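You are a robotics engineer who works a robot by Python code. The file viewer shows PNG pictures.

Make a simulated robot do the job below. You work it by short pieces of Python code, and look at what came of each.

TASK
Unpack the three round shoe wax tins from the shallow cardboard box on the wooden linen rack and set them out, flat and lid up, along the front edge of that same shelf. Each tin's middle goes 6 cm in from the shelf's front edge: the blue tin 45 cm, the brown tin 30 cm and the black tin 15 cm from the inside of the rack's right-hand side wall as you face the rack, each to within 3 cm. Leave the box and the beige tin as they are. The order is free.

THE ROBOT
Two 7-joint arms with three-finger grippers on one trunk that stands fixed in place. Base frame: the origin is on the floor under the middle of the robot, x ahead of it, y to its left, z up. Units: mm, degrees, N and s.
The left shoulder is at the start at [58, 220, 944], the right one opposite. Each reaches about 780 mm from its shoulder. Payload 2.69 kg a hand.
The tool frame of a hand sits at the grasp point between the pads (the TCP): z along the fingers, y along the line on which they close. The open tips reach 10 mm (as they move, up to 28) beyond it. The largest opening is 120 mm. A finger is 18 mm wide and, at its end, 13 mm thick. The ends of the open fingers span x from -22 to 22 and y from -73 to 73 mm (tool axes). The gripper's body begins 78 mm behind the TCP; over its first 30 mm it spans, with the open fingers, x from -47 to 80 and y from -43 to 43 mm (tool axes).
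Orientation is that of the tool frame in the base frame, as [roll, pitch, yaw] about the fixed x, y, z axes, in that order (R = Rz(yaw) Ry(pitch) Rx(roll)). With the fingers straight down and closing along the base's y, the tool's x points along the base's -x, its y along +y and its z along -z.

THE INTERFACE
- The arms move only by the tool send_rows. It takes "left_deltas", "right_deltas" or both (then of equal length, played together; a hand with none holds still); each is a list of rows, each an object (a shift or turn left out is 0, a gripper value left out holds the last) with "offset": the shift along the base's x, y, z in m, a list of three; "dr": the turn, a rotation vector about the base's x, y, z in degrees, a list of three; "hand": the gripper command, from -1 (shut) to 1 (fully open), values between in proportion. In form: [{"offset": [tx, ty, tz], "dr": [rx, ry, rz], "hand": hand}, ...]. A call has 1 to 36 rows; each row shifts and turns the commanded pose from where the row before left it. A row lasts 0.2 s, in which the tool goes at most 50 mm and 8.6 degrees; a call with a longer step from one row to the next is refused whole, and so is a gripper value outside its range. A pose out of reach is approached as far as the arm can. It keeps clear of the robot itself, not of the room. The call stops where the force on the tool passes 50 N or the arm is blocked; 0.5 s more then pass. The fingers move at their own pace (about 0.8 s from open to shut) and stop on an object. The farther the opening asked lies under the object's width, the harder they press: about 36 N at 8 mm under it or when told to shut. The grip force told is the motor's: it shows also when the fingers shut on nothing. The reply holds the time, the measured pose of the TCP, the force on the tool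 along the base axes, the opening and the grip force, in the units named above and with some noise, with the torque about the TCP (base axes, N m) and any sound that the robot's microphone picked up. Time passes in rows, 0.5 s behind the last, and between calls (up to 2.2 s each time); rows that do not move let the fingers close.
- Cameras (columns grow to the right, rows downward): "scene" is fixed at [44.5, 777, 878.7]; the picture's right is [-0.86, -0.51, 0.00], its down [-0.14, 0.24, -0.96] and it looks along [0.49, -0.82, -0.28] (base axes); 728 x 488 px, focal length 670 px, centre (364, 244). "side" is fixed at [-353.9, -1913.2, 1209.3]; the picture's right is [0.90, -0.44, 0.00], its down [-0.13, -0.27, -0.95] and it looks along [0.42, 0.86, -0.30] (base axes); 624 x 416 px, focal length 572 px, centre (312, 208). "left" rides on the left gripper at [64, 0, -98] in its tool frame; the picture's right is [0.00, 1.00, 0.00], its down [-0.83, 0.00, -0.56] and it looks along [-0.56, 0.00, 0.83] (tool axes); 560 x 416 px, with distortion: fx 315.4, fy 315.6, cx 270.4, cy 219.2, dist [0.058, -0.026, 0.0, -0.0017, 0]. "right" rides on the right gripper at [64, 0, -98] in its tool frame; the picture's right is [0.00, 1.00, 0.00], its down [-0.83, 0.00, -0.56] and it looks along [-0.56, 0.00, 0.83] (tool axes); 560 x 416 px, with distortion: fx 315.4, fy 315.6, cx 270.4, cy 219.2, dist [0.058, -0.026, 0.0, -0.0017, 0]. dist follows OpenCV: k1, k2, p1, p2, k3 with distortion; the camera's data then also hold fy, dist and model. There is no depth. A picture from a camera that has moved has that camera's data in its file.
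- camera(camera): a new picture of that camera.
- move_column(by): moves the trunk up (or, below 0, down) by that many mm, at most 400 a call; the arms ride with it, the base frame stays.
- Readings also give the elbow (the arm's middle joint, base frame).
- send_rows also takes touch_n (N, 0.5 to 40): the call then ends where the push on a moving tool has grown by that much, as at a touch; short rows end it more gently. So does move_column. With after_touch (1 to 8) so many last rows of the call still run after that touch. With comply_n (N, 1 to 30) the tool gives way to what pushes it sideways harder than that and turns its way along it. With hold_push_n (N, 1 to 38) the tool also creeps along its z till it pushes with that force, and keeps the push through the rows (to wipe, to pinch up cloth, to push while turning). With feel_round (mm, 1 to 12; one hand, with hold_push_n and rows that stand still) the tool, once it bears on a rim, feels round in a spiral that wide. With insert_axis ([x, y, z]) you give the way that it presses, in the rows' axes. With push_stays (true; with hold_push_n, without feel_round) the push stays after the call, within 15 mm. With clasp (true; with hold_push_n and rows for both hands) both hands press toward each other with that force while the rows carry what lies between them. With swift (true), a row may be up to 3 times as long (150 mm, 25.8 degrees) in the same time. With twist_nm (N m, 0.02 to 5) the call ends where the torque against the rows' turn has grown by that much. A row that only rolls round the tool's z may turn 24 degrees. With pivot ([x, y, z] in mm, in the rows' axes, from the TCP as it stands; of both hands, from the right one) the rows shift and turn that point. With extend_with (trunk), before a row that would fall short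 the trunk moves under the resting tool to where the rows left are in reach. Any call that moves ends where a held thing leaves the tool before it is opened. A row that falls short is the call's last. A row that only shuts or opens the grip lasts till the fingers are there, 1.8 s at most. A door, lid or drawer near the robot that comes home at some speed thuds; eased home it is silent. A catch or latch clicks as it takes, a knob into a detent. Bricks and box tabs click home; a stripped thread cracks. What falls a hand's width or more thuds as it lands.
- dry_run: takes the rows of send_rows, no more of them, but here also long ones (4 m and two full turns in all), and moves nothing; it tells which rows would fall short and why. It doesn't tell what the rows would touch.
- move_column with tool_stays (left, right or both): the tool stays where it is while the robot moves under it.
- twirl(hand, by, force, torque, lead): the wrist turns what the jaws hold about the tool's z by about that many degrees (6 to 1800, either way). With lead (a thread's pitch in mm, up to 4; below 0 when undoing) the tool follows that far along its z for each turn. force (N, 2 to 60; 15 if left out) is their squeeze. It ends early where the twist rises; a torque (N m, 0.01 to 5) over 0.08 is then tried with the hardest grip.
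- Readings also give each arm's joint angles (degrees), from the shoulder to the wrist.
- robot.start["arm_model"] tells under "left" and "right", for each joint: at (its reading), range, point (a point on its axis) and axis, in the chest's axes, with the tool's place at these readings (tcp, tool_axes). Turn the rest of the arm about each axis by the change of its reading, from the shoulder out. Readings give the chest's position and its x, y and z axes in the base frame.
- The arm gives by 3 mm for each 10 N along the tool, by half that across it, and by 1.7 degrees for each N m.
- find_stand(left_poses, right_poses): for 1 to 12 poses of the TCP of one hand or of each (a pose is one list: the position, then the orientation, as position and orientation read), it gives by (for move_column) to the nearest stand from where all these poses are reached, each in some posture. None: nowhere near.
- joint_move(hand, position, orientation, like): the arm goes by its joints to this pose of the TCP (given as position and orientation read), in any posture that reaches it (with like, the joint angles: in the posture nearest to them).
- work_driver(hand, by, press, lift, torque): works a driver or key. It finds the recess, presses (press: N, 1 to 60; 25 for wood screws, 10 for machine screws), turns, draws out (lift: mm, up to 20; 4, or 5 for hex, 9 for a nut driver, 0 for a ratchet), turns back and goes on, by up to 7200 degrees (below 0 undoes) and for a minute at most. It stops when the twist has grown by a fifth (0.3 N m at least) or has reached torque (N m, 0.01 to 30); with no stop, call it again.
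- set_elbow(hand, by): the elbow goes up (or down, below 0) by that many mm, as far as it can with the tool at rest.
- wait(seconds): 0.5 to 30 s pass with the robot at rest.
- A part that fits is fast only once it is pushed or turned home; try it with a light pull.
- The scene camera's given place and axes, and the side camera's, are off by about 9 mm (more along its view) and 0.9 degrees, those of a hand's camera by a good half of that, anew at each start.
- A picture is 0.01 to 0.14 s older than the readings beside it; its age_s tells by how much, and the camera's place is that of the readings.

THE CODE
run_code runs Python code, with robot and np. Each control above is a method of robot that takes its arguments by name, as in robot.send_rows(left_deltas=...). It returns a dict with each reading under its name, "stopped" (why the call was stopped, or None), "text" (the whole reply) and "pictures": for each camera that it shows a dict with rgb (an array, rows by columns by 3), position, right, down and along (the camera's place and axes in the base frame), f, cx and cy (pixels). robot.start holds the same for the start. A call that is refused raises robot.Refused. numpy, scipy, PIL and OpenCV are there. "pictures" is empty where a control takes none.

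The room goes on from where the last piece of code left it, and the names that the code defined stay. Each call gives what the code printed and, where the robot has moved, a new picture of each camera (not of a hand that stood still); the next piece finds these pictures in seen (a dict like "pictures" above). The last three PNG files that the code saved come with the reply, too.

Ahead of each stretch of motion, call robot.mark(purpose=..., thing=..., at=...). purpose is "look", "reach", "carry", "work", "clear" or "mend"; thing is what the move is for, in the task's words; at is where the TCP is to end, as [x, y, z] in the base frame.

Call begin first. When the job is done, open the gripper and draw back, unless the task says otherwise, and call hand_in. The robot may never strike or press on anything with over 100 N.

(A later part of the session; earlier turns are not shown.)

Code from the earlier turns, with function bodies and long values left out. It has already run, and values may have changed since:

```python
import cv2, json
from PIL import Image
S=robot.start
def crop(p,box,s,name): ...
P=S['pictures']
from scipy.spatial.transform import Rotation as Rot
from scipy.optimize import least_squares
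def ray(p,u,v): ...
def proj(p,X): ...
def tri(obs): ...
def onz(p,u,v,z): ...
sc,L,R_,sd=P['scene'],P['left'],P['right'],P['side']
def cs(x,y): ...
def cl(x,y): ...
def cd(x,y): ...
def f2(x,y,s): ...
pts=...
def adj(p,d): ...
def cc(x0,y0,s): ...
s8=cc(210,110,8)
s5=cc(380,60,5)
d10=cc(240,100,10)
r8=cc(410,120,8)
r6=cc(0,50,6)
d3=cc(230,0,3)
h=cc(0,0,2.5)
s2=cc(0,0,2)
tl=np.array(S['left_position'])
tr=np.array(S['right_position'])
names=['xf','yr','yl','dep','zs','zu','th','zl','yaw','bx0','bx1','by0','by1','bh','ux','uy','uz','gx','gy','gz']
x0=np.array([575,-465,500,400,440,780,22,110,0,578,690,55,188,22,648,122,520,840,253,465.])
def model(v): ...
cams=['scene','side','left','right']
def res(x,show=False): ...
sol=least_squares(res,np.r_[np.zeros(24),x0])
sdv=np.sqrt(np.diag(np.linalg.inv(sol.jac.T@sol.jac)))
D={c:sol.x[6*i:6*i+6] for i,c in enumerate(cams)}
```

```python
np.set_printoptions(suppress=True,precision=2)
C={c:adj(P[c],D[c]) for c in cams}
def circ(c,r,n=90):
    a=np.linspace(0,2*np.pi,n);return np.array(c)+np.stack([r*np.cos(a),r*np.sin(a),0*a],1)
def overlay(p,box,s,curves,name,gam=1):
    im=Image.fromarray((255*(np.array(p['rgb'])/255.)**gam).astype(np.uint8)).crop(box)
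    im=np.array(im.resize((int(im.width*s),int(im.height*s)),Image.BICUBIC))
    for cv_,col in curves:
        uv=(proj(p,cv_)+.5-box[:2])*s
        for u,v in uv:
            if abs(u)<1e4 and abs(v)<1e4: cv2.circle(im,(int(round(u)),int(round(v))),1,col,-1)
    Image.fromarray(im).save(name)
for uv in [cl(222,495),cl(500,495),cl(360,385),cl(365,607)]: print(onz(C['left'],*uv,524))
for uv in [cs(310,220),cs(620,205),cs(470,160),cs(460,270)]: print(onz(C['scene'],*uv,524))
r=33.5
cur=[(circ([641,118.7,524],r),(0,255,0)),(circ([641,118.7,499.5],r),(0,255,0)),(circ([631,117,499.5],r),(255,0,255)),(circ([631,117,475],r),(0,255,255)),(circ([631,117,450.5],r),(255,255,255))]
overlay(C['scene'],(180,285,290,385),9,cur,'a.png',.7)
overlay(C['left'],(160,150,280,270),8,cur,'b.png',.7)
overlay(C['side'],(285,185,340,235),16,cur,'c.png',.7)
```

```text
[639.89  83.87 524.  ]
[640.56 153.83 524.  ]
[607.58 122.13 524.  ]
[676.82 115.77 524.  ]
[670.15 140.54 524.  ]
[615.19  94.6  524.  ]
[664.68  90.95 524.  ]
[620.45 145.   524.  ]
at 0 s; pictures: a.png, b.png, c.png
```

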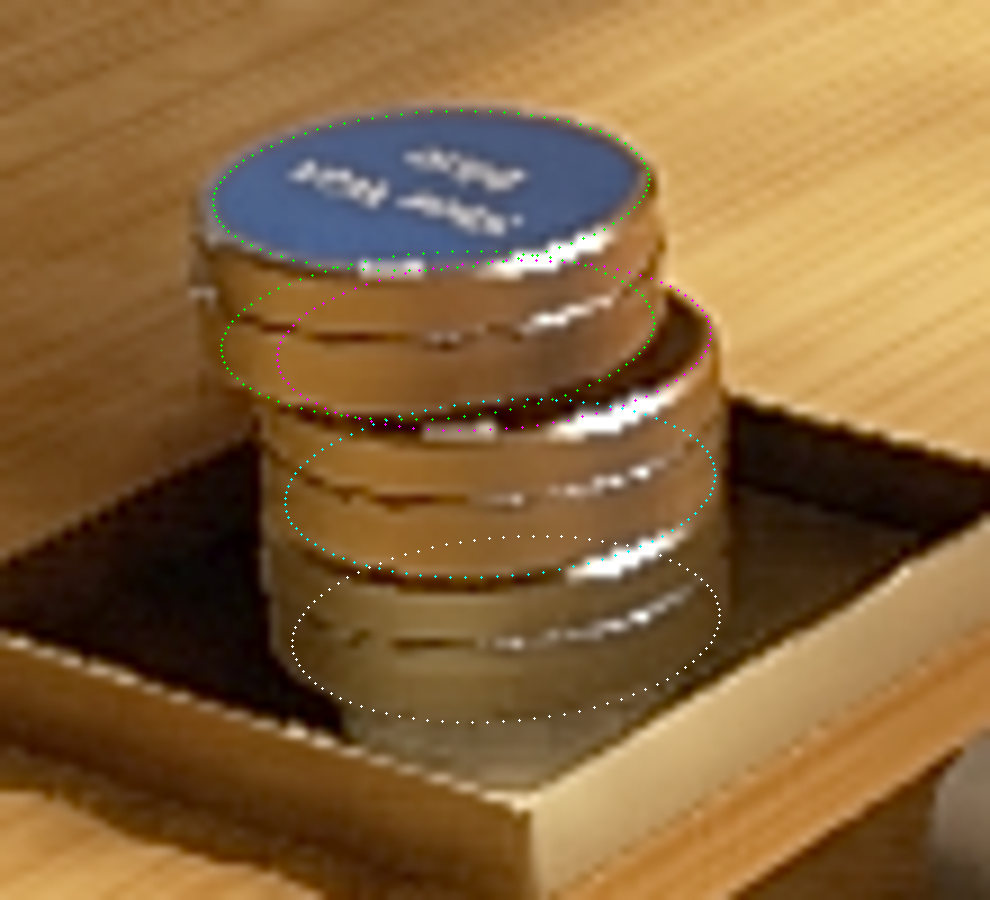

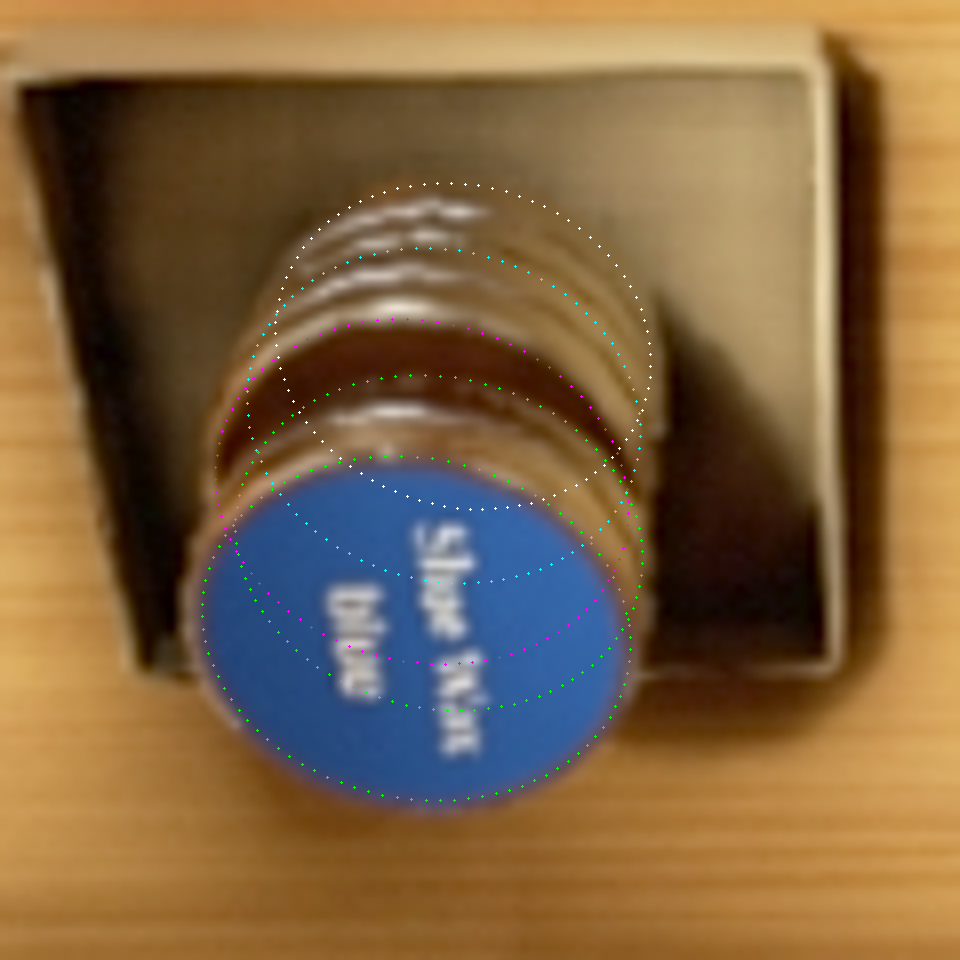

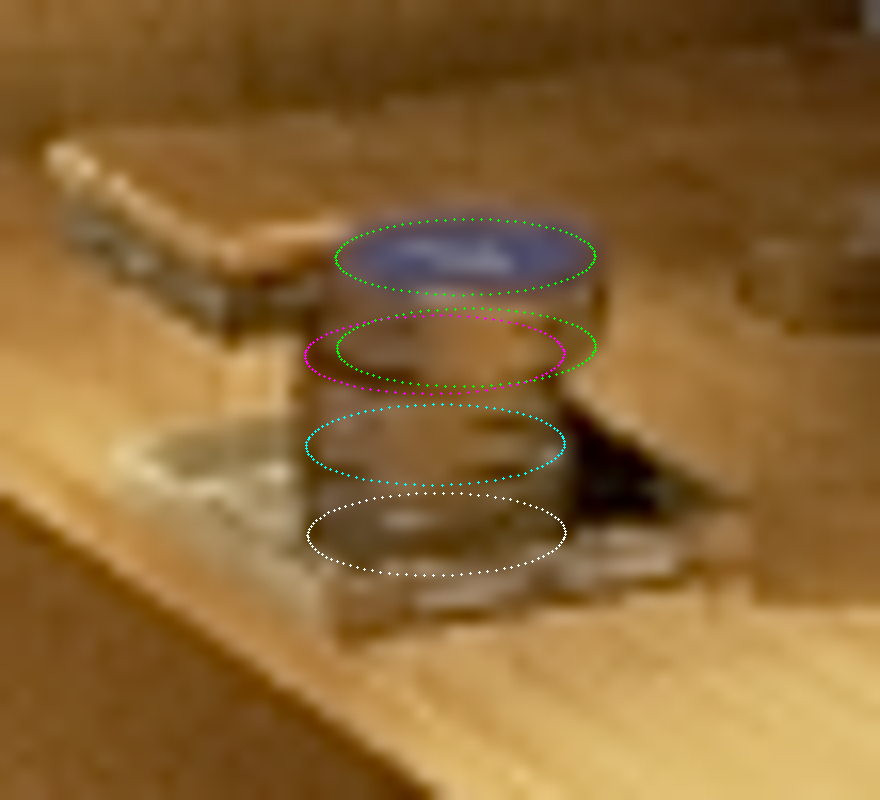

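```python
R0=np.array([[-1,0,0],[0,1,0],[0,0,-1.]])
def Rt(th,yaw=0): return Rot.from_euler('z',yaw,degrees=True).as_matrix()@Rot.from_euler('y',-th,degrees=True).as_matrix()@R0
def eul(Rm): return Rot.from_matrix(Rm).as_euler('xyz',degrees=True)
def Rof(e): return Rot.from_euler('xyz',e,degrees=True).as_matrix()
def pose(p,th,yaw=0): return [float(x) for x in list(p)+list(eul(Rt(th,yaw)))]
print(Rt(35))
for yaw in (0,15):
    ps=[pose([632,118,535],35,yaw),pose([621,-15,484],35,yaw),pose([623,117,510],30,yaw),pose([622,-165,483],30,0),pose([623,117,485],30,yaw),pose([622,-315,483],30,0)]
    print(yaw,robot.find_stand(right_poses=ps)['text'])
ps=[pose([632,118,535],35),pose([621,-15,484],35),pose([623,117,510],30),pose([622,-165,483],30,-20),pose([623,117,485],30),pose([622,-315,483],30,-40)]
print(robot.find_stand(left_poses=ps)['text'])
print(robot.find_stand(left_poses=ps[:2])['text'])
print(robot.find_stand(left_poses=ps[:4])['text'])
```

```text
[[-0.82  0.    0.57]
 [ 0.    1.    0.  ]
 [-0.57  0.   -0.82]]
0 by: -300.0
15 by: -300.0
by: None
by: -300.0
by: None
at 0 s; pictures: scene, side
```

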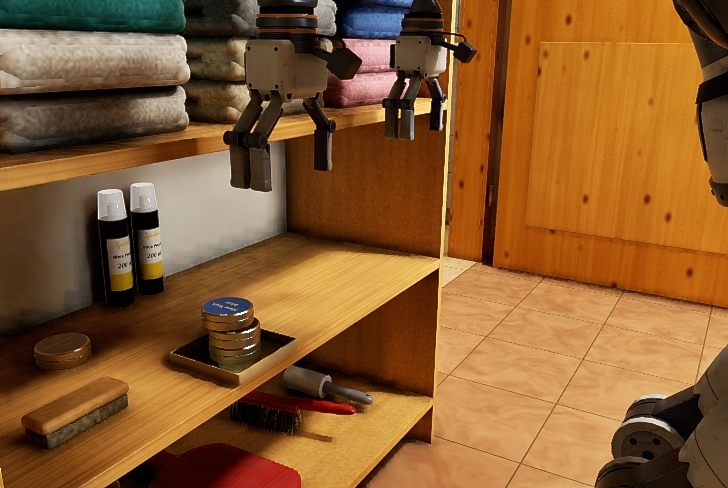

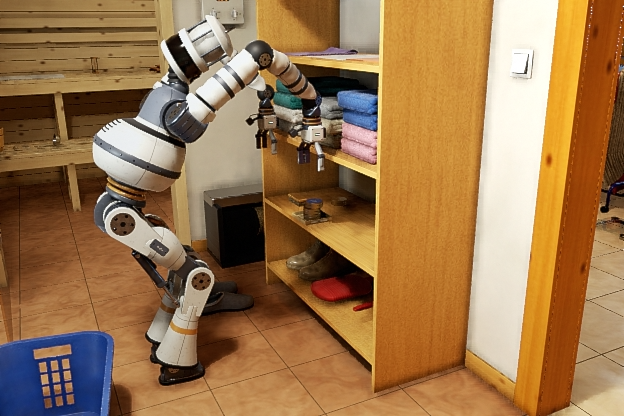

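```python
for nm,p in dict(gb=[632,118,535],pb=[621,-15,484],gk=[623,117,485],pbr=[622,-165,483],pk=[622,-315,483]).items():
    print(nm,[ (th,yaw,robot.find_stand(right_poses=[pose(p,th,yaw)])['text']) for th,yaw in ((30,0),(35,0),(40,0),(35,25))])
r=robot.dry_run(right_deltas=[dict(offset=[.05,0,-.15],dr=[0,-35,0]),dict(offset=[.08,0,-.12])])
print(r['text'])
```

```text
gb [(30, 0, 'by: -300.0'), (35, 0, 'by: -300.0'), (40, 0, 'by: -300.0'), (35, 25, 'by: -300.0')]
pb [(30, 0, 'by: -300.0'), (35, 0, 'by: -300.0'), (40, 0, 'by: -300.0'), (35, 25, 'by: -200.0')]
gk [(30, 0, 'by: -300.0'), (35, 0, 'by: -300.0'), (40, 0, 'by: None'), (35, 25, 'by: -200.0')]
pbr [(30, 0, 'by: -200.0'), (35, 0, 'by: -200.0'), (40, 0, 'by: -100.0'), (35, 25, 'by: -200.0')]
pk [(30, 0, 'by: -200.0'), (35, 0, 'by: -200.0'), (40, 0, 'by: -200.0'), (35, 25, 'by: -200.0')]
every row is in reach
at 0 s; pictures: scene, side
```

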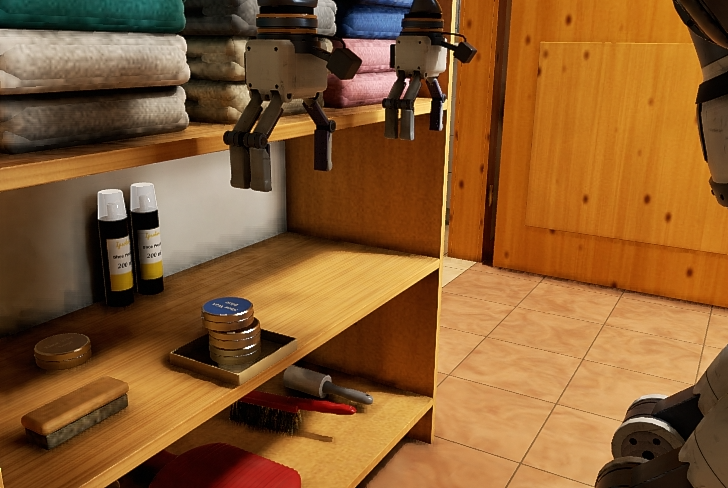

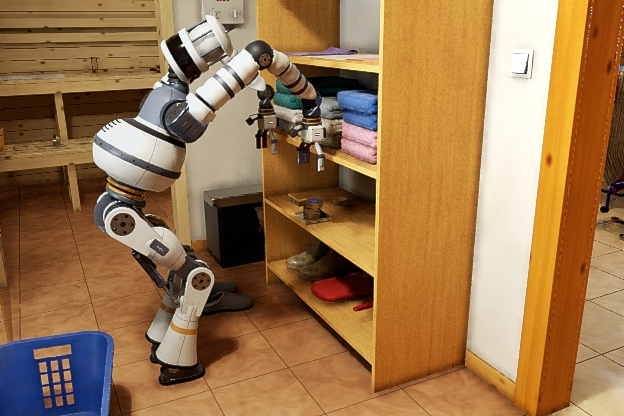

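```python
robot.mark(purpose="reach",thing="blue tin",at=[492,-170,558])
r=robot.move_column(by=-200)
print(r['text'])
```

```text
t: 2.9
left_position: [473.6, 194.0, 547.9]
left_orientation: [-179.8, 0.1, -179.9]
left_ft_force: [0.5, -0.4, -0.3]
left_wrist_torque: [0.01, -0.01, -0.02]
left_opening: 120.1
left_gripper_force: 0.0
left_joint angles: [170.3, 37.4, 45.8, 108.2, -65.8, -64.7, 53.8]
left_elbow: [306.7, 379.0, 872.0]
right_position: [493.4, -171.5, 559.4]
right_orientation: [180.0, 0.2, -180.0]
right_ft_force: [0.3, -0.6, 0.5]
right_wrist_torque: [0.01, 0.01, 0.0]
right_opening: 120.1
right_gripper_force: 0.0
right_joint angles: [170.1, 30.9, 46.0, 102.2, -61.1, -64.3, 52.2]
right_elbow: [320.0, -351.5, 882.9]
trunk travel left (down, up): [-116.0, 322.0]
chest position: [86.9, 0.0, 754.8]
chest axes: [[0.733, 0.0, -0.6803], [0.0, 1.0, 0.0], [0.6803, 0.0, 0.733]]
at 3 s; pictures: scene, right, left, side
```

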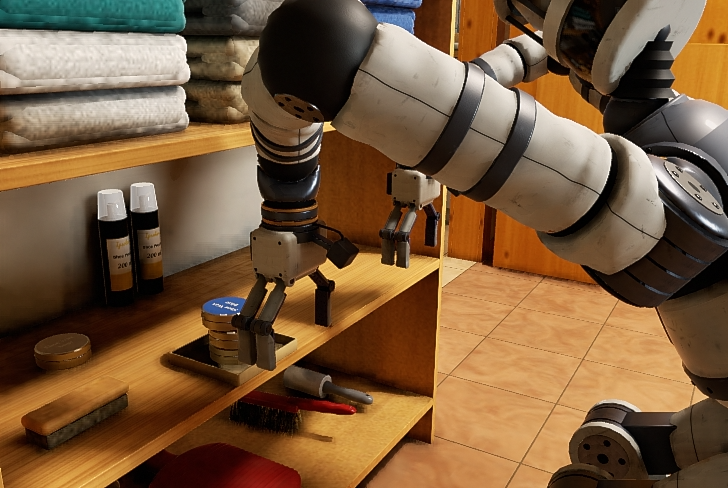

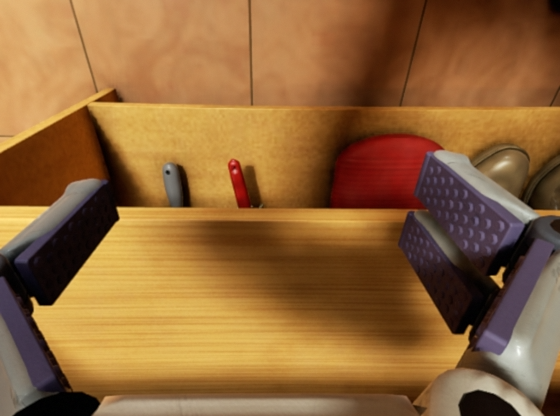

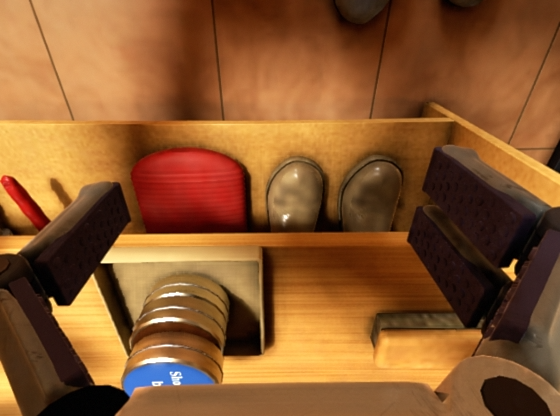

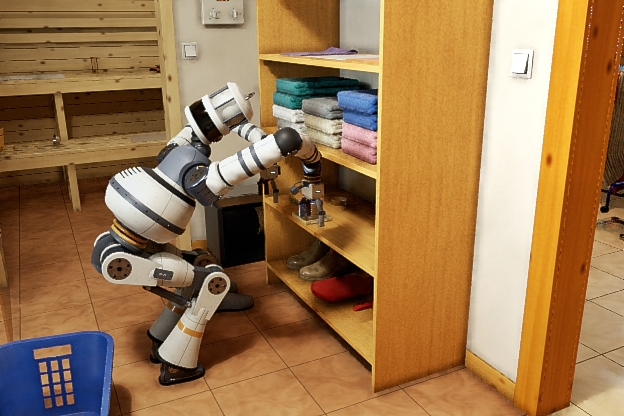

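```python
st=r
P1=dict(seen)
cL=adj(seen['left'],D['left'])
rr=36.5
def line(a,b,n=60): return np.linspace(a,b,n)
box=np.vstack([line([570.5,51.4,465],[570.5,183,465]),line([693,51.4,465],[693,183,465]),line([570.5,51.4,465],[693,51.4,465]),line([570.5,183,465],[693,183,465])])
cur=[(circ([642,118.7,524],35),(0,255,0)),(circ([642,118.7,499.5],36),(0,255,0)),(circ([632,117,499.5],35),(255,0,255)),(circ([632,117,475],36),(0,255,255)),(circ([632,117,450.5],36),(255,255,255)),(box,(255,0,0))]
overlay(cL,(80,220,290,400),5,cur,'a.png',.8)
overlay(adj(seen['right'],D['right']),(0,0,560,416),2,[(line([571,-465,448],[571,200,448],150),(0,0,255)),(line([571,-465,448],[571,-465,0]),(0,0,255))],'b.png')
def cur_pose(hd): return np.array(st[hd+'_position'],float),Rof(st[hd+'_orientation'])
def longrows(hd,wps):
    p,Rm=cur_pose(hd);rows=[]
    for q,Rq in wps:
        q=np.array(q,float)
        rows.append(dict(offset=((q-p)/1000).tolist(),dr=Rot.from_matrix(Rq@Rm.T).as_rotvec(degrees=True).tolist()));p,Rm=q,Rq
    return rows
for yaw in (0,15,25):
    w=[([520,-50,575],Rt(25,yaw/2)),([600,110,575],Rt(35,yaw)),([632,118,535],Rt(35,yaw)),([632,118,548],Rt(35,yaw)),([621,-15,540],Rt(35,yaw)),([621,-15,484],Rt(35,yaw)),([600,-15,540],Rt(35,yaw)),([600,117,550],Rt(30,yaw)),([623,117,480],Rt(30,yaw)),([623,117,520],Rt(30,yaw)),([622,-315,520],Rt(30,0)),([622,-315,480],Rt(30,0))]
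    lw=[([430,380,560],Rt(0))]*len(w)
    print(yaw,robot.dry_run(right_deltas=longrows('right',w),left_deltas=longrows('left',lw))['text'])
w=[([600,118,575],Rt(35)),([632,118,535],Rt(35)),([632,118,548],Rt(35)),([621,-15,540],Rt(35)),([621,-15,484],Rt(35))]
print(robot.dry_run(left_deltas=longrows('left',w))['text'])
```

```text
0 every row is in reach
15 every row is in reach
25 every row is in reach
every row is in reach
at 3 s; pictures: scene, side, a.png, b.png
```

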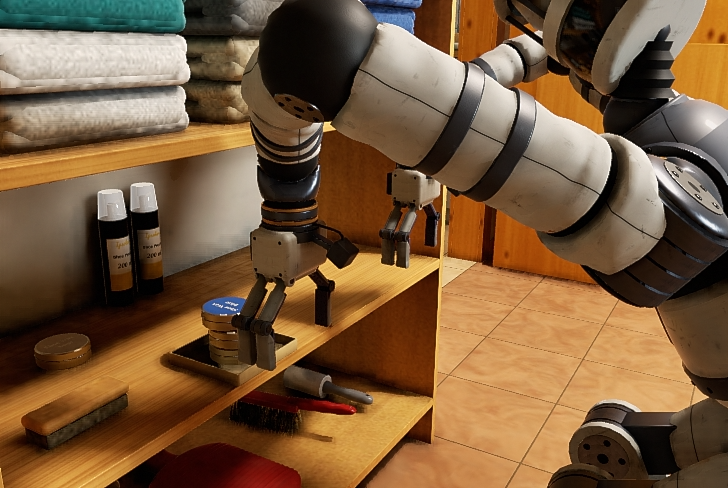

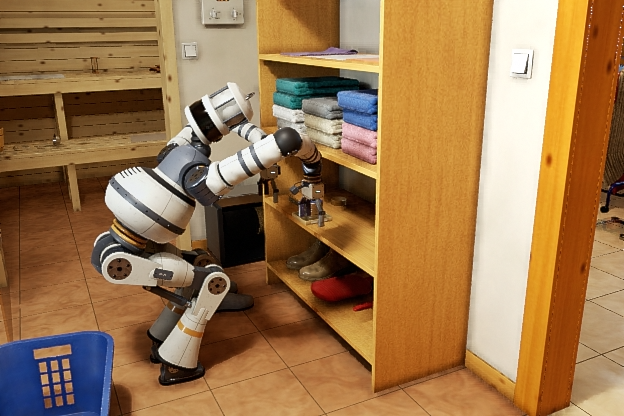

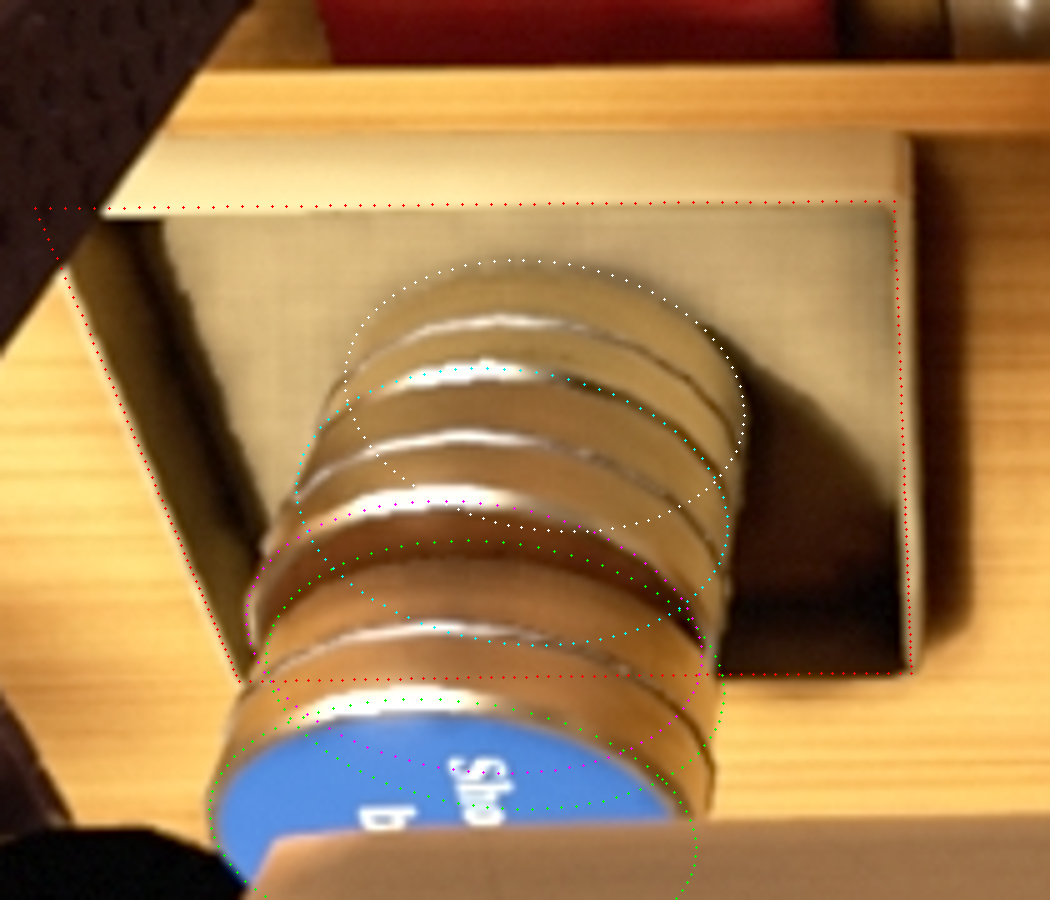

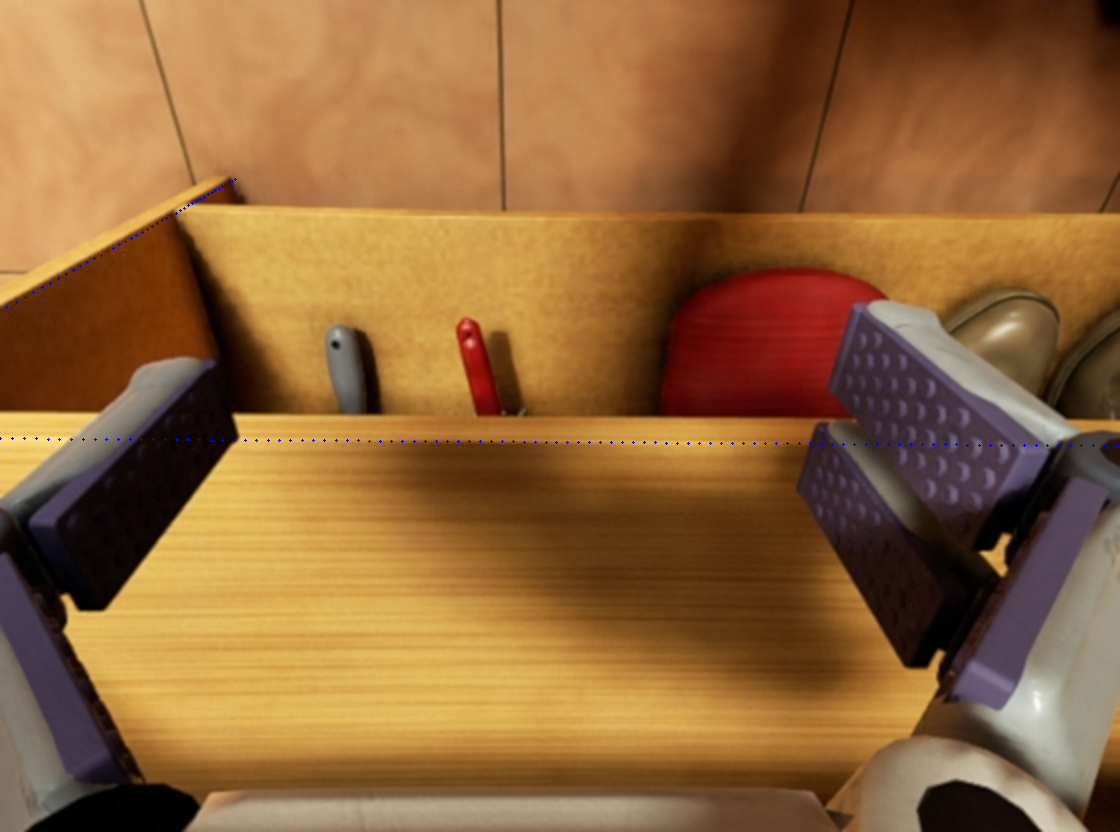

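```python
from scipy.interpolate import PchipInterpolator
def path(hd,wps,n=None,vmax=35,wmax=6,hand=None):
    """wps: (pos,R); smooth eased rows"""
    p0,Ra=cur_pose(hd)
    Ps=np.array([p0]+[np.array(w[0],float) for w in wps])
    Vs=np.array([np.zeros(3)]+[Rot.from_matrix(w[1]@Ra.T).as_rotvec(degrees=True) for w in wps])
    d=np.maximum(np.linalg.norm(np.diff(Ps,axis=0),axis=1)/vmax,np.linalg.norm(np.diff(Vs,axis=0),axis=1)/wmax)
    s=np.r_[0,np.cumsum(np.maximum(d,1e-3))]
    if n is None: n=max(3,int(np.ceil(s[-1]*1.35)))
    u=np.linspace(0,1,n+1);u=.7*(3*u**2-2*u**3)+.3*u
    pp=PchipInterpolator(s,Ps)(u*s[-1]);vv=PchipInterpolator(s,Vs)(u*s[-1])
    Rs=Rot.from_rotvec(vv,degrees=True);rows=[]
    for i in range(n):
        row=dict(offset=((pp[i+1]-pp[i])/1000).tolist(),dr=(Rs[i+1]*Rs[i].inv()).as_rotvec(degrees=True).tolist())
        if hand is not None: row['hand']=hand
        rows.append(row)
    return rows
def op(mm): return mm/60-1
def go(**k):
    global st
    st=robot.send_rows(**k);print(st['text']);return st
robot.mark(purpose="reach",thing="blue tin",at=[633,119,535])
go(left_deltas=path('left',[([545,132,562],Rt(24)),([607,118.7,560],Rt(35))],hand=op(92)));
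```

```text
t: 4.9
left_position: [608.0, 118.9, 558.1]
left_orientation: [179.6, 34.6, 179.8]
left_ft_force: [-0.2, 0.0, -0.3]
left_wrist_torque: [0.03, -0.03, 0.02]
left_opening: 92.1
left_gripper_force: 0.0
left_joint angles: [153.9, 29.2, 62.4, 102.5, -111.6, -60.7, 81.9]
left_elbow: [354.3, 342.8, 822.8]
right_position: [492.5, -170.8, 558.3]
right_orientation: [180.0, 0.0, -180.0]
right_ft_force: [0.0, -0.4, -0.2]
right_wrist_torque: [-0.02, -0.02, -0.01]
right_opening: 120.1
right_gripper_force: 0.1
right_joint angles: [170.0, 30.8, 45.9, 102.1, -61.0, -64.2, 52.1]
right_elbow: [317.7, -350.9, 883.7]
left joints allow a turn about the tool's z of: [260.0, -100.0]
trunk travel left (down, up): [-116.0, 322.0]
chest position: [86.8, 0.0, 755.0]
chest axes: [[0.7332, 0.0, -0.6801], [0.0, 1.0, 0.0], [0.6801, 0.0, 0.7332]]
at 5 s; pictures: scene, left, side
```

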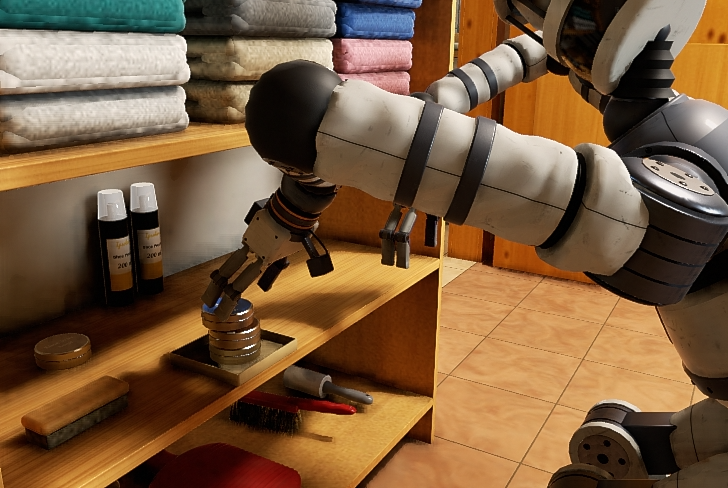

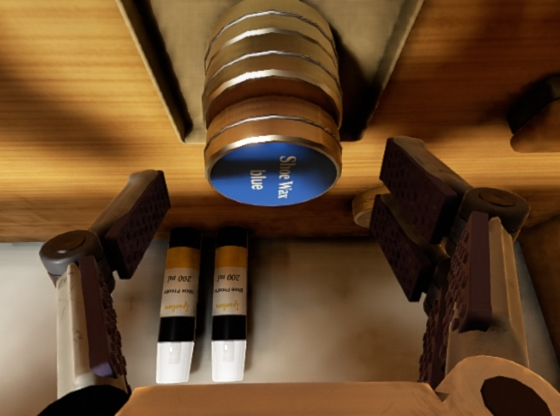

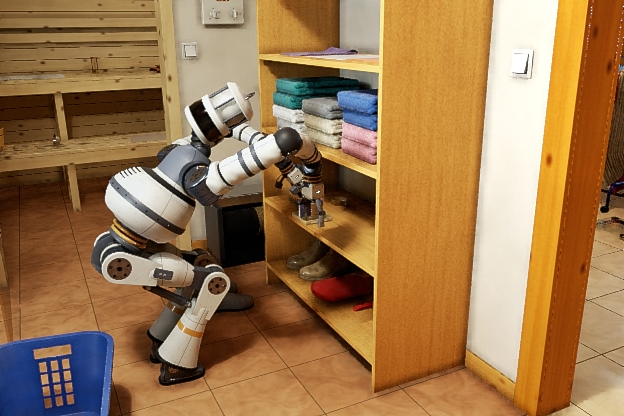

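```python
P2=dict(seen)
cL=adj(seen['left'],D['left']);cS=adj(seen['scene'],D['scene'])
def tips(hd,opn,reach):
    p,Rm=cur_pose(hd);o=opn/2;Ls=[]
    for xa,xb,y in ((-9,9,-o),(4,22,o),(-22,-4,o)):
        Ls+=[line([xa,y,reach],[xb,y,reach],12),line([xa,y,reach],[xa,y,reach-40],15),line([xb,y,reach],[xb,y,reach-40],15),line([xa,y+13*np.sign(y),reach],[xb,y+13*np.sign(y),reach],12)]
    return np.vstack(Ls)@Rm.T+p
p,Rm=cur_pose('left')
for uv,y in (((162,170),-46),((171,206),-46),((387,138),46),((379,177),46),((376,196),46),((369,228),46)):
    o,d=ray(cL,*uv);o=Rm.T@(o-p);d=Rm.T@d;print(o+d*(y-o[1])/d[1])
cur=[(circ([643,118.7,524],35),(0,255,0)),(circ([643,118.7,499.5],36),(0,255,0)),(circ([632,117,499.5],35),(255,0,255)),(circ([632,117,475],36),(0,255,255)),(circ([632,117,450.5],36),(255,255,255)),(box,(255,0,0)),(tips('left',92,20),(255,255,0))]
overlay(cL,(90,0,470,290),3.5,cur,'a.png',.7)
overlay(cS,(170,240,320,390),7,cur,'b.png',.6)
```

```text
[ 12.03 -46.    15.38]
[ -5.91 -46.    16.59]
[22.04 46.   23.11]
[ 4.57 46.   22.85]
[-4.37 46.   21.68]
[-22.49  46.    22.09]
at 5 s; pictures: a.png, b.png
```

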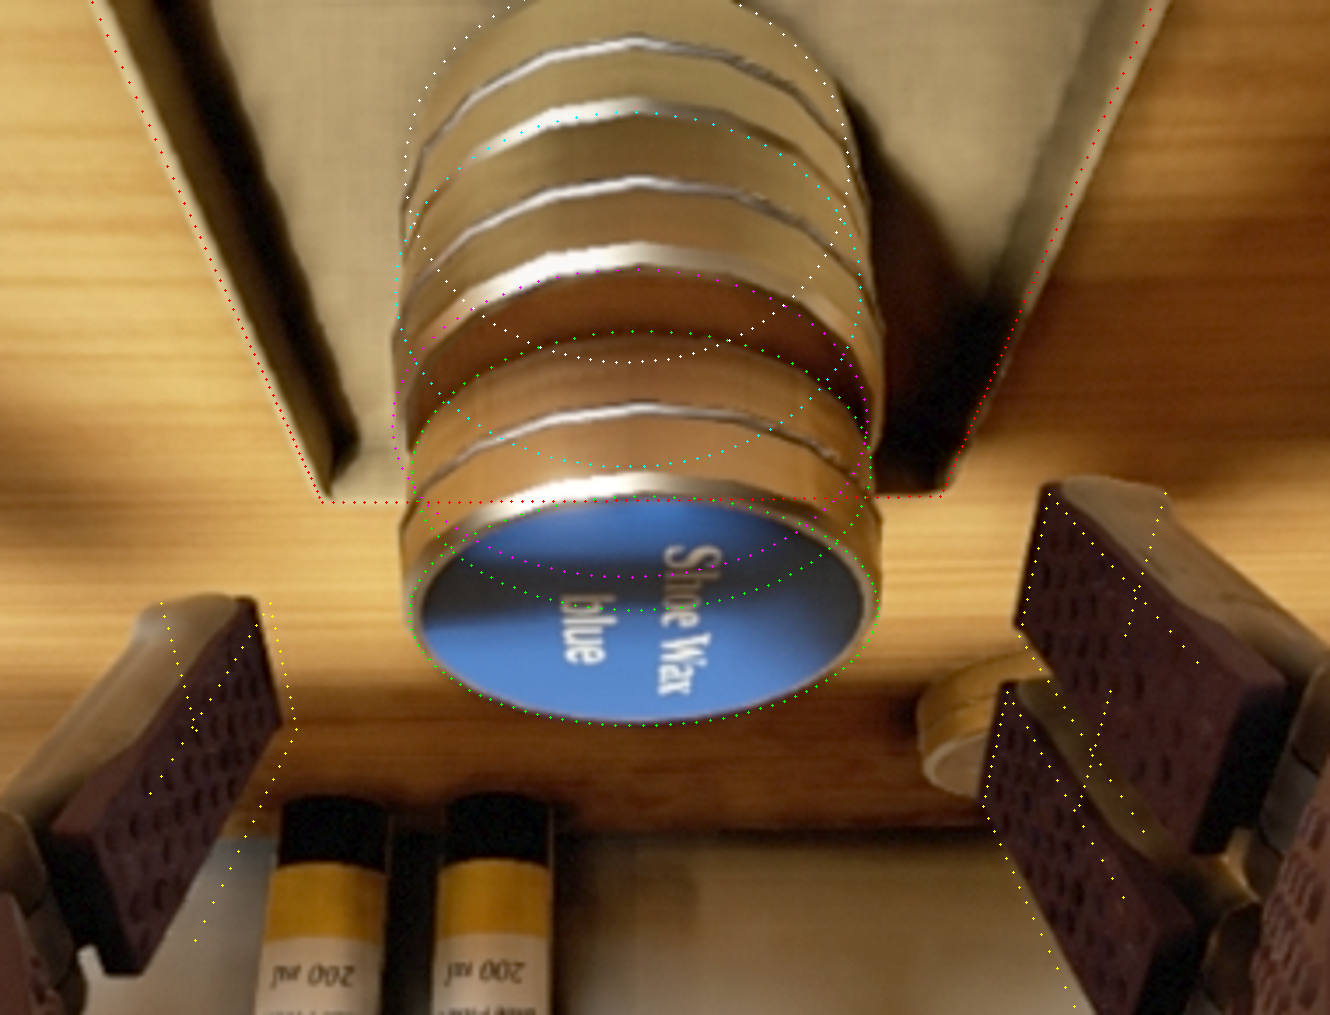

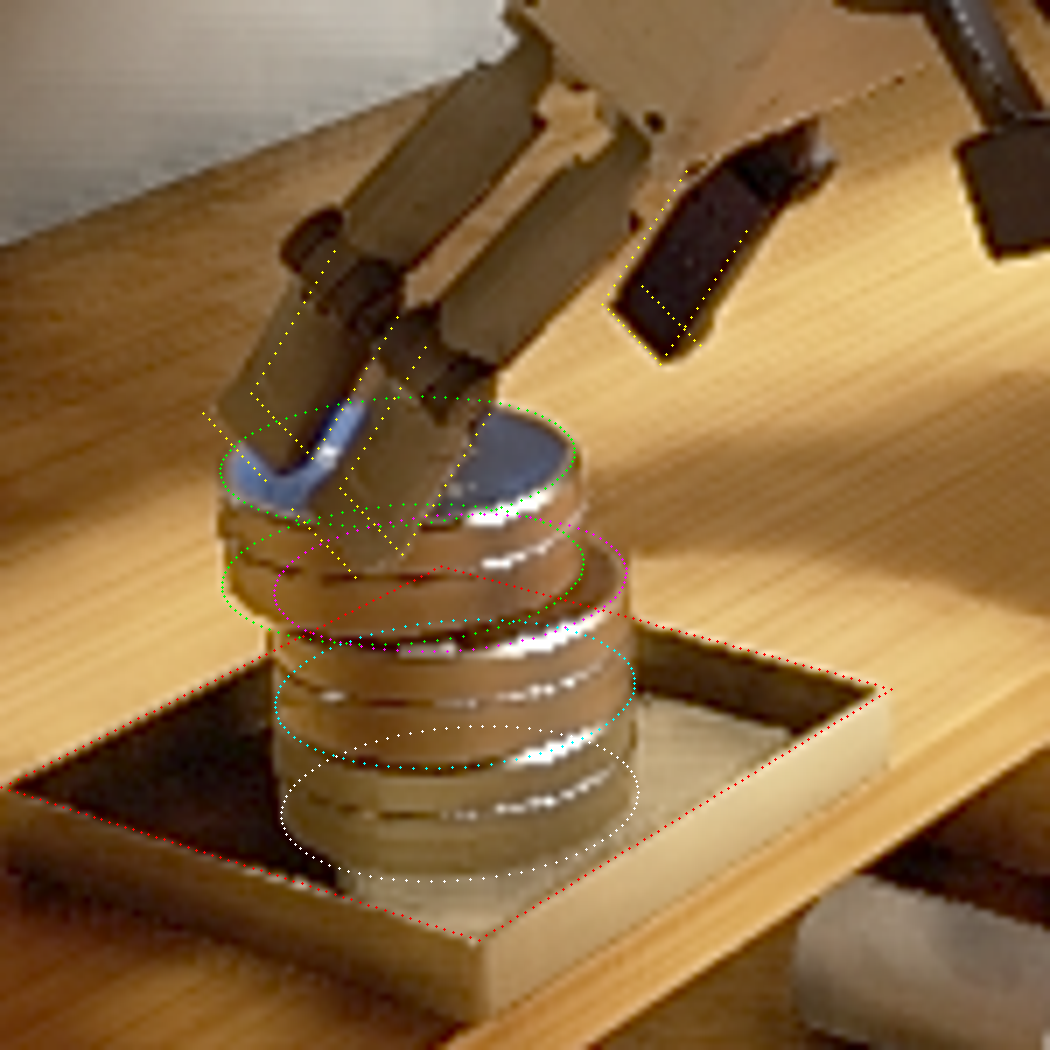

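```python
rows=path('left',[([632.5,119.7,535.5],Rt(35))],n=4)+[dict()]+[dict(hand=op(66))]
go(left_deltas=rows);
def check(hd,extra=[],reach=24.5,sbox=(170,240,320,390)):
    a=robot.camera(camera=hd)['pictures'][hd];b=robot.camera(camera='scene')['pictures']['scene']
    cur=extra+[(tips(hd,st[hd+'_opening'],reach),(255,255,0))]
    overlay(adj(a,D[hd]),(90,0,470,290),3,cur,'a.png',.7)
    overlay(adj(b,D['scene']),sbox,6,cur,'b.png',.6)
check('left',[(circ([643,118.7,524],35),(0,255,0)),(circ([632,117,499.5],35),(255,0,255))])
```

```text
t: 6.9
left_position: [631.2, 121.3, 537.4]
left_orientation: [-179.8, 35.4, -179.8]
left_ft_force: [0.0, 0.9, -0.3]
left_mean force: [-0.12, -0.18, 0.1]
left_wrist_torque: [0.04, -0.02, 0.05]
left_opening: 72.2
left_gripper_force: 21.5
left_joint angles: [150.4, 27.4, 61.1, 96.6, -113.8, -56.6, 80.7]
left_elbow: [364.2, 331.3, 811.2]
right_position: [492.5, -170.8, 558.1]
right_orientation: [180.0, 0.0, -180.0]
right_ft_force: [0.5, 0.4, -0.2]
right_mean force: [-0.15, 0.06, -0.08]
right_wrist_torque: [0.01, 0.0, -0.06]
right_opening: 120.1
right_gripper_force: 0.0
right_joint angles: [169.9, 30.8, 45.9, 102.1, -61.0, -64.2, 52.1]
right_elbow: [317.7, -350.9, 883.7]
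left joints allow a turn about the tool's z of: [260.0, -100.0]
trunk travel left (down, up): [-116.0, 322.0]
chest position: [86.8, 0.0, 755.0]
chest axes: [[0.7332, 0.0, -0.6801], [0.0, 1.0, 0.0], [0.6801, 0.0, 0.7332]]
at 7 s; pictures: scene, left, side, a.png, b.png
```

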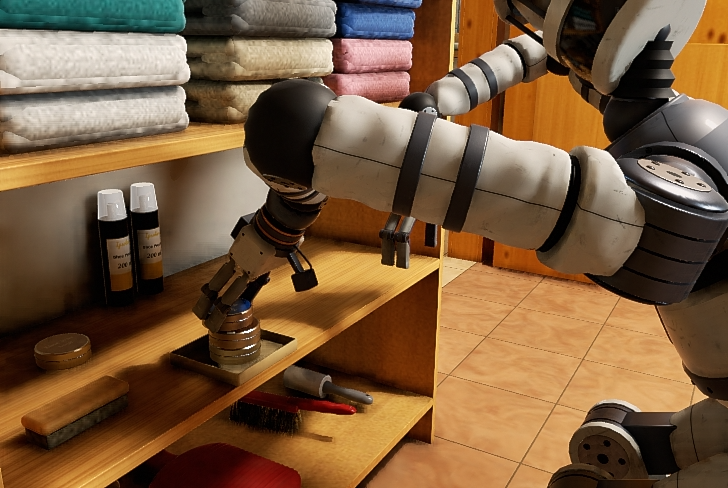

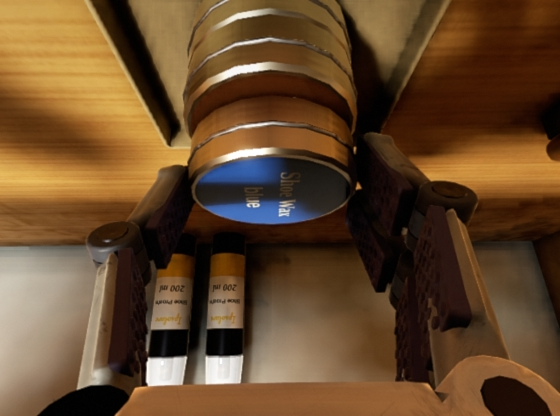

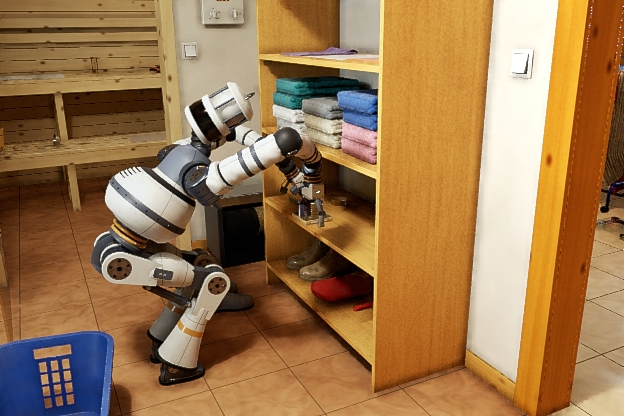

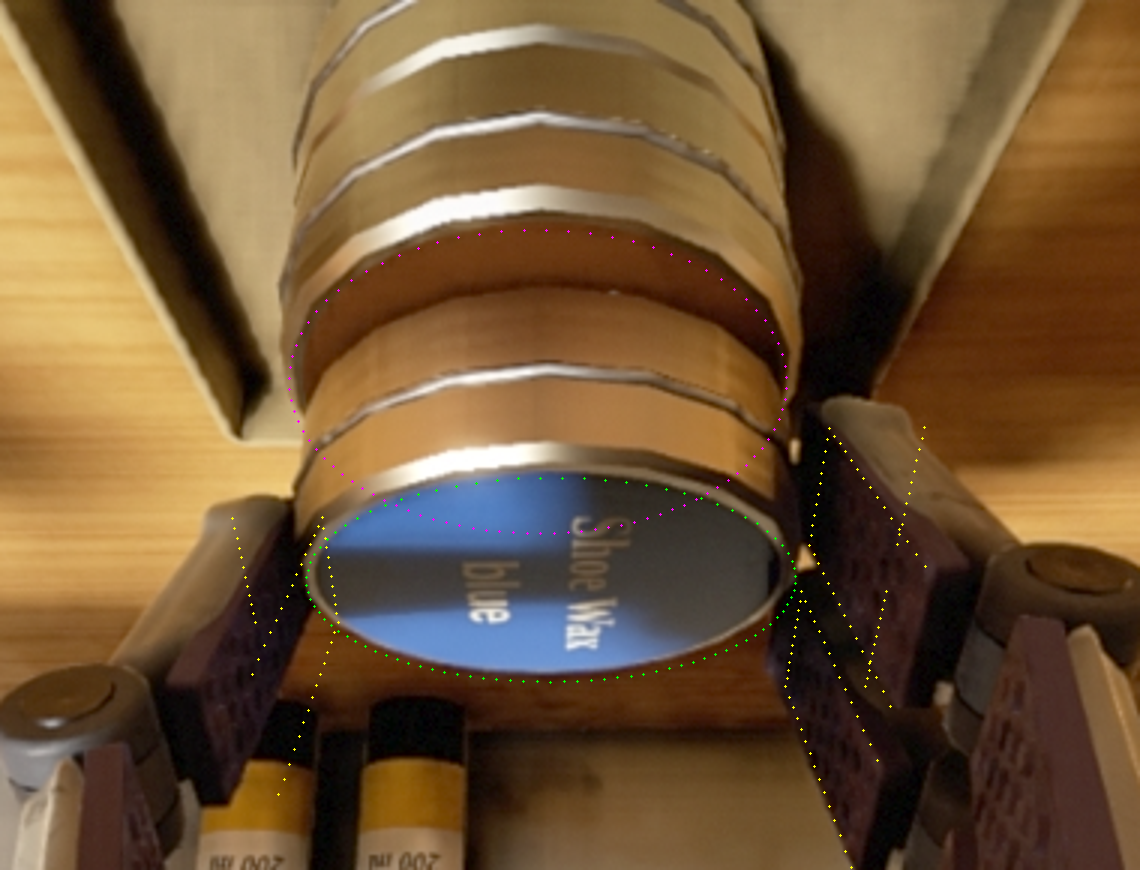

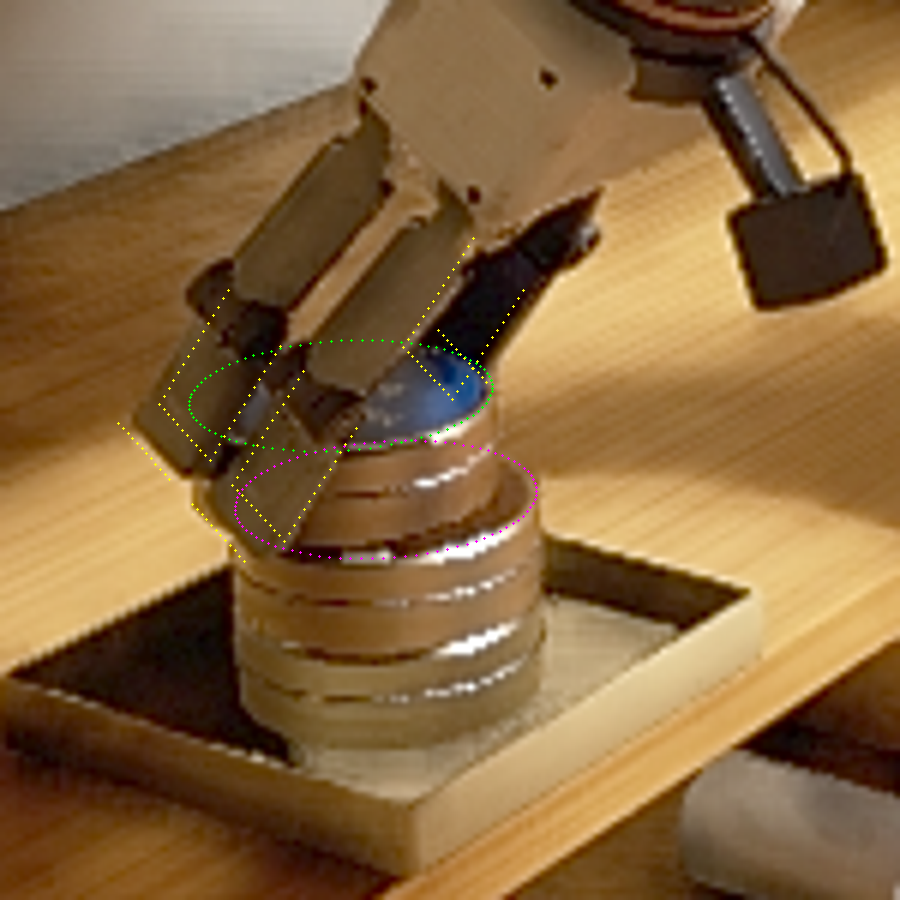

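```python
robot.mark(purpose="carry",thing="blue tin",at=[620,-13,486])
go(left_deltas=path('left',[([630.5,119,550],Rt(35.2)),([624,35,548],Rt(35.2)),([620,-10,517],Rt(35.2)),([619.7,-13,494],Rt(35.2))],vmax=20));
check('left',[(circ([631,-15,448],36),(0,255,0))],sbox=(220,220,370,370))
print(robot.camera(camera='left')['text'])
```

```text
t: 9.7
left_position: [620.5, -14.4, 492.7]
left_orientation: [-179.8, 35.3, 179.8]
left_ft_force: [-1.1, 0.4, -1.0]
left_wrist_torque: [0.01, -0.03, -0.02]
left_opening: 72.2
left_gripper_force: 20.9
left_joint angles: [141.9, 3.8, 62.9, 81.3, -115.1, -60.1, 90.5]
left_elbow: [391.4, 215.9, 777.5]
right_position: [492.6, -170.8, 558.1]
right_orientation: [180.0, 0.0, -180.0]
right_ft_force: [0.6, 0.0, -0.3]
right_wrist_torque: [-0.03, -0.02, -0.01]
right_opening: 120.1
right_gripper_force: 0.1
right_joint angles: [169.5, 30.7, 45.8, 102.0, -61.1, -64.0, 52.0]
right_elbow: [321.5, -351.0, 883.5]
left joints allow a turn about the tool's z of: [270.0, -120.0]
trunk travel left (down, up): [-116.0, 322.0]
chest position: [86.0, 0.6, 756.2]
chest axes: [[0.7347, 0.0, -0.6784], [0.0, 1.0, 0.0], [0.6784, 0.0, 0.7347]]
taken
at 10 s; pictures: scene, left, side, a.png, b.png
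```

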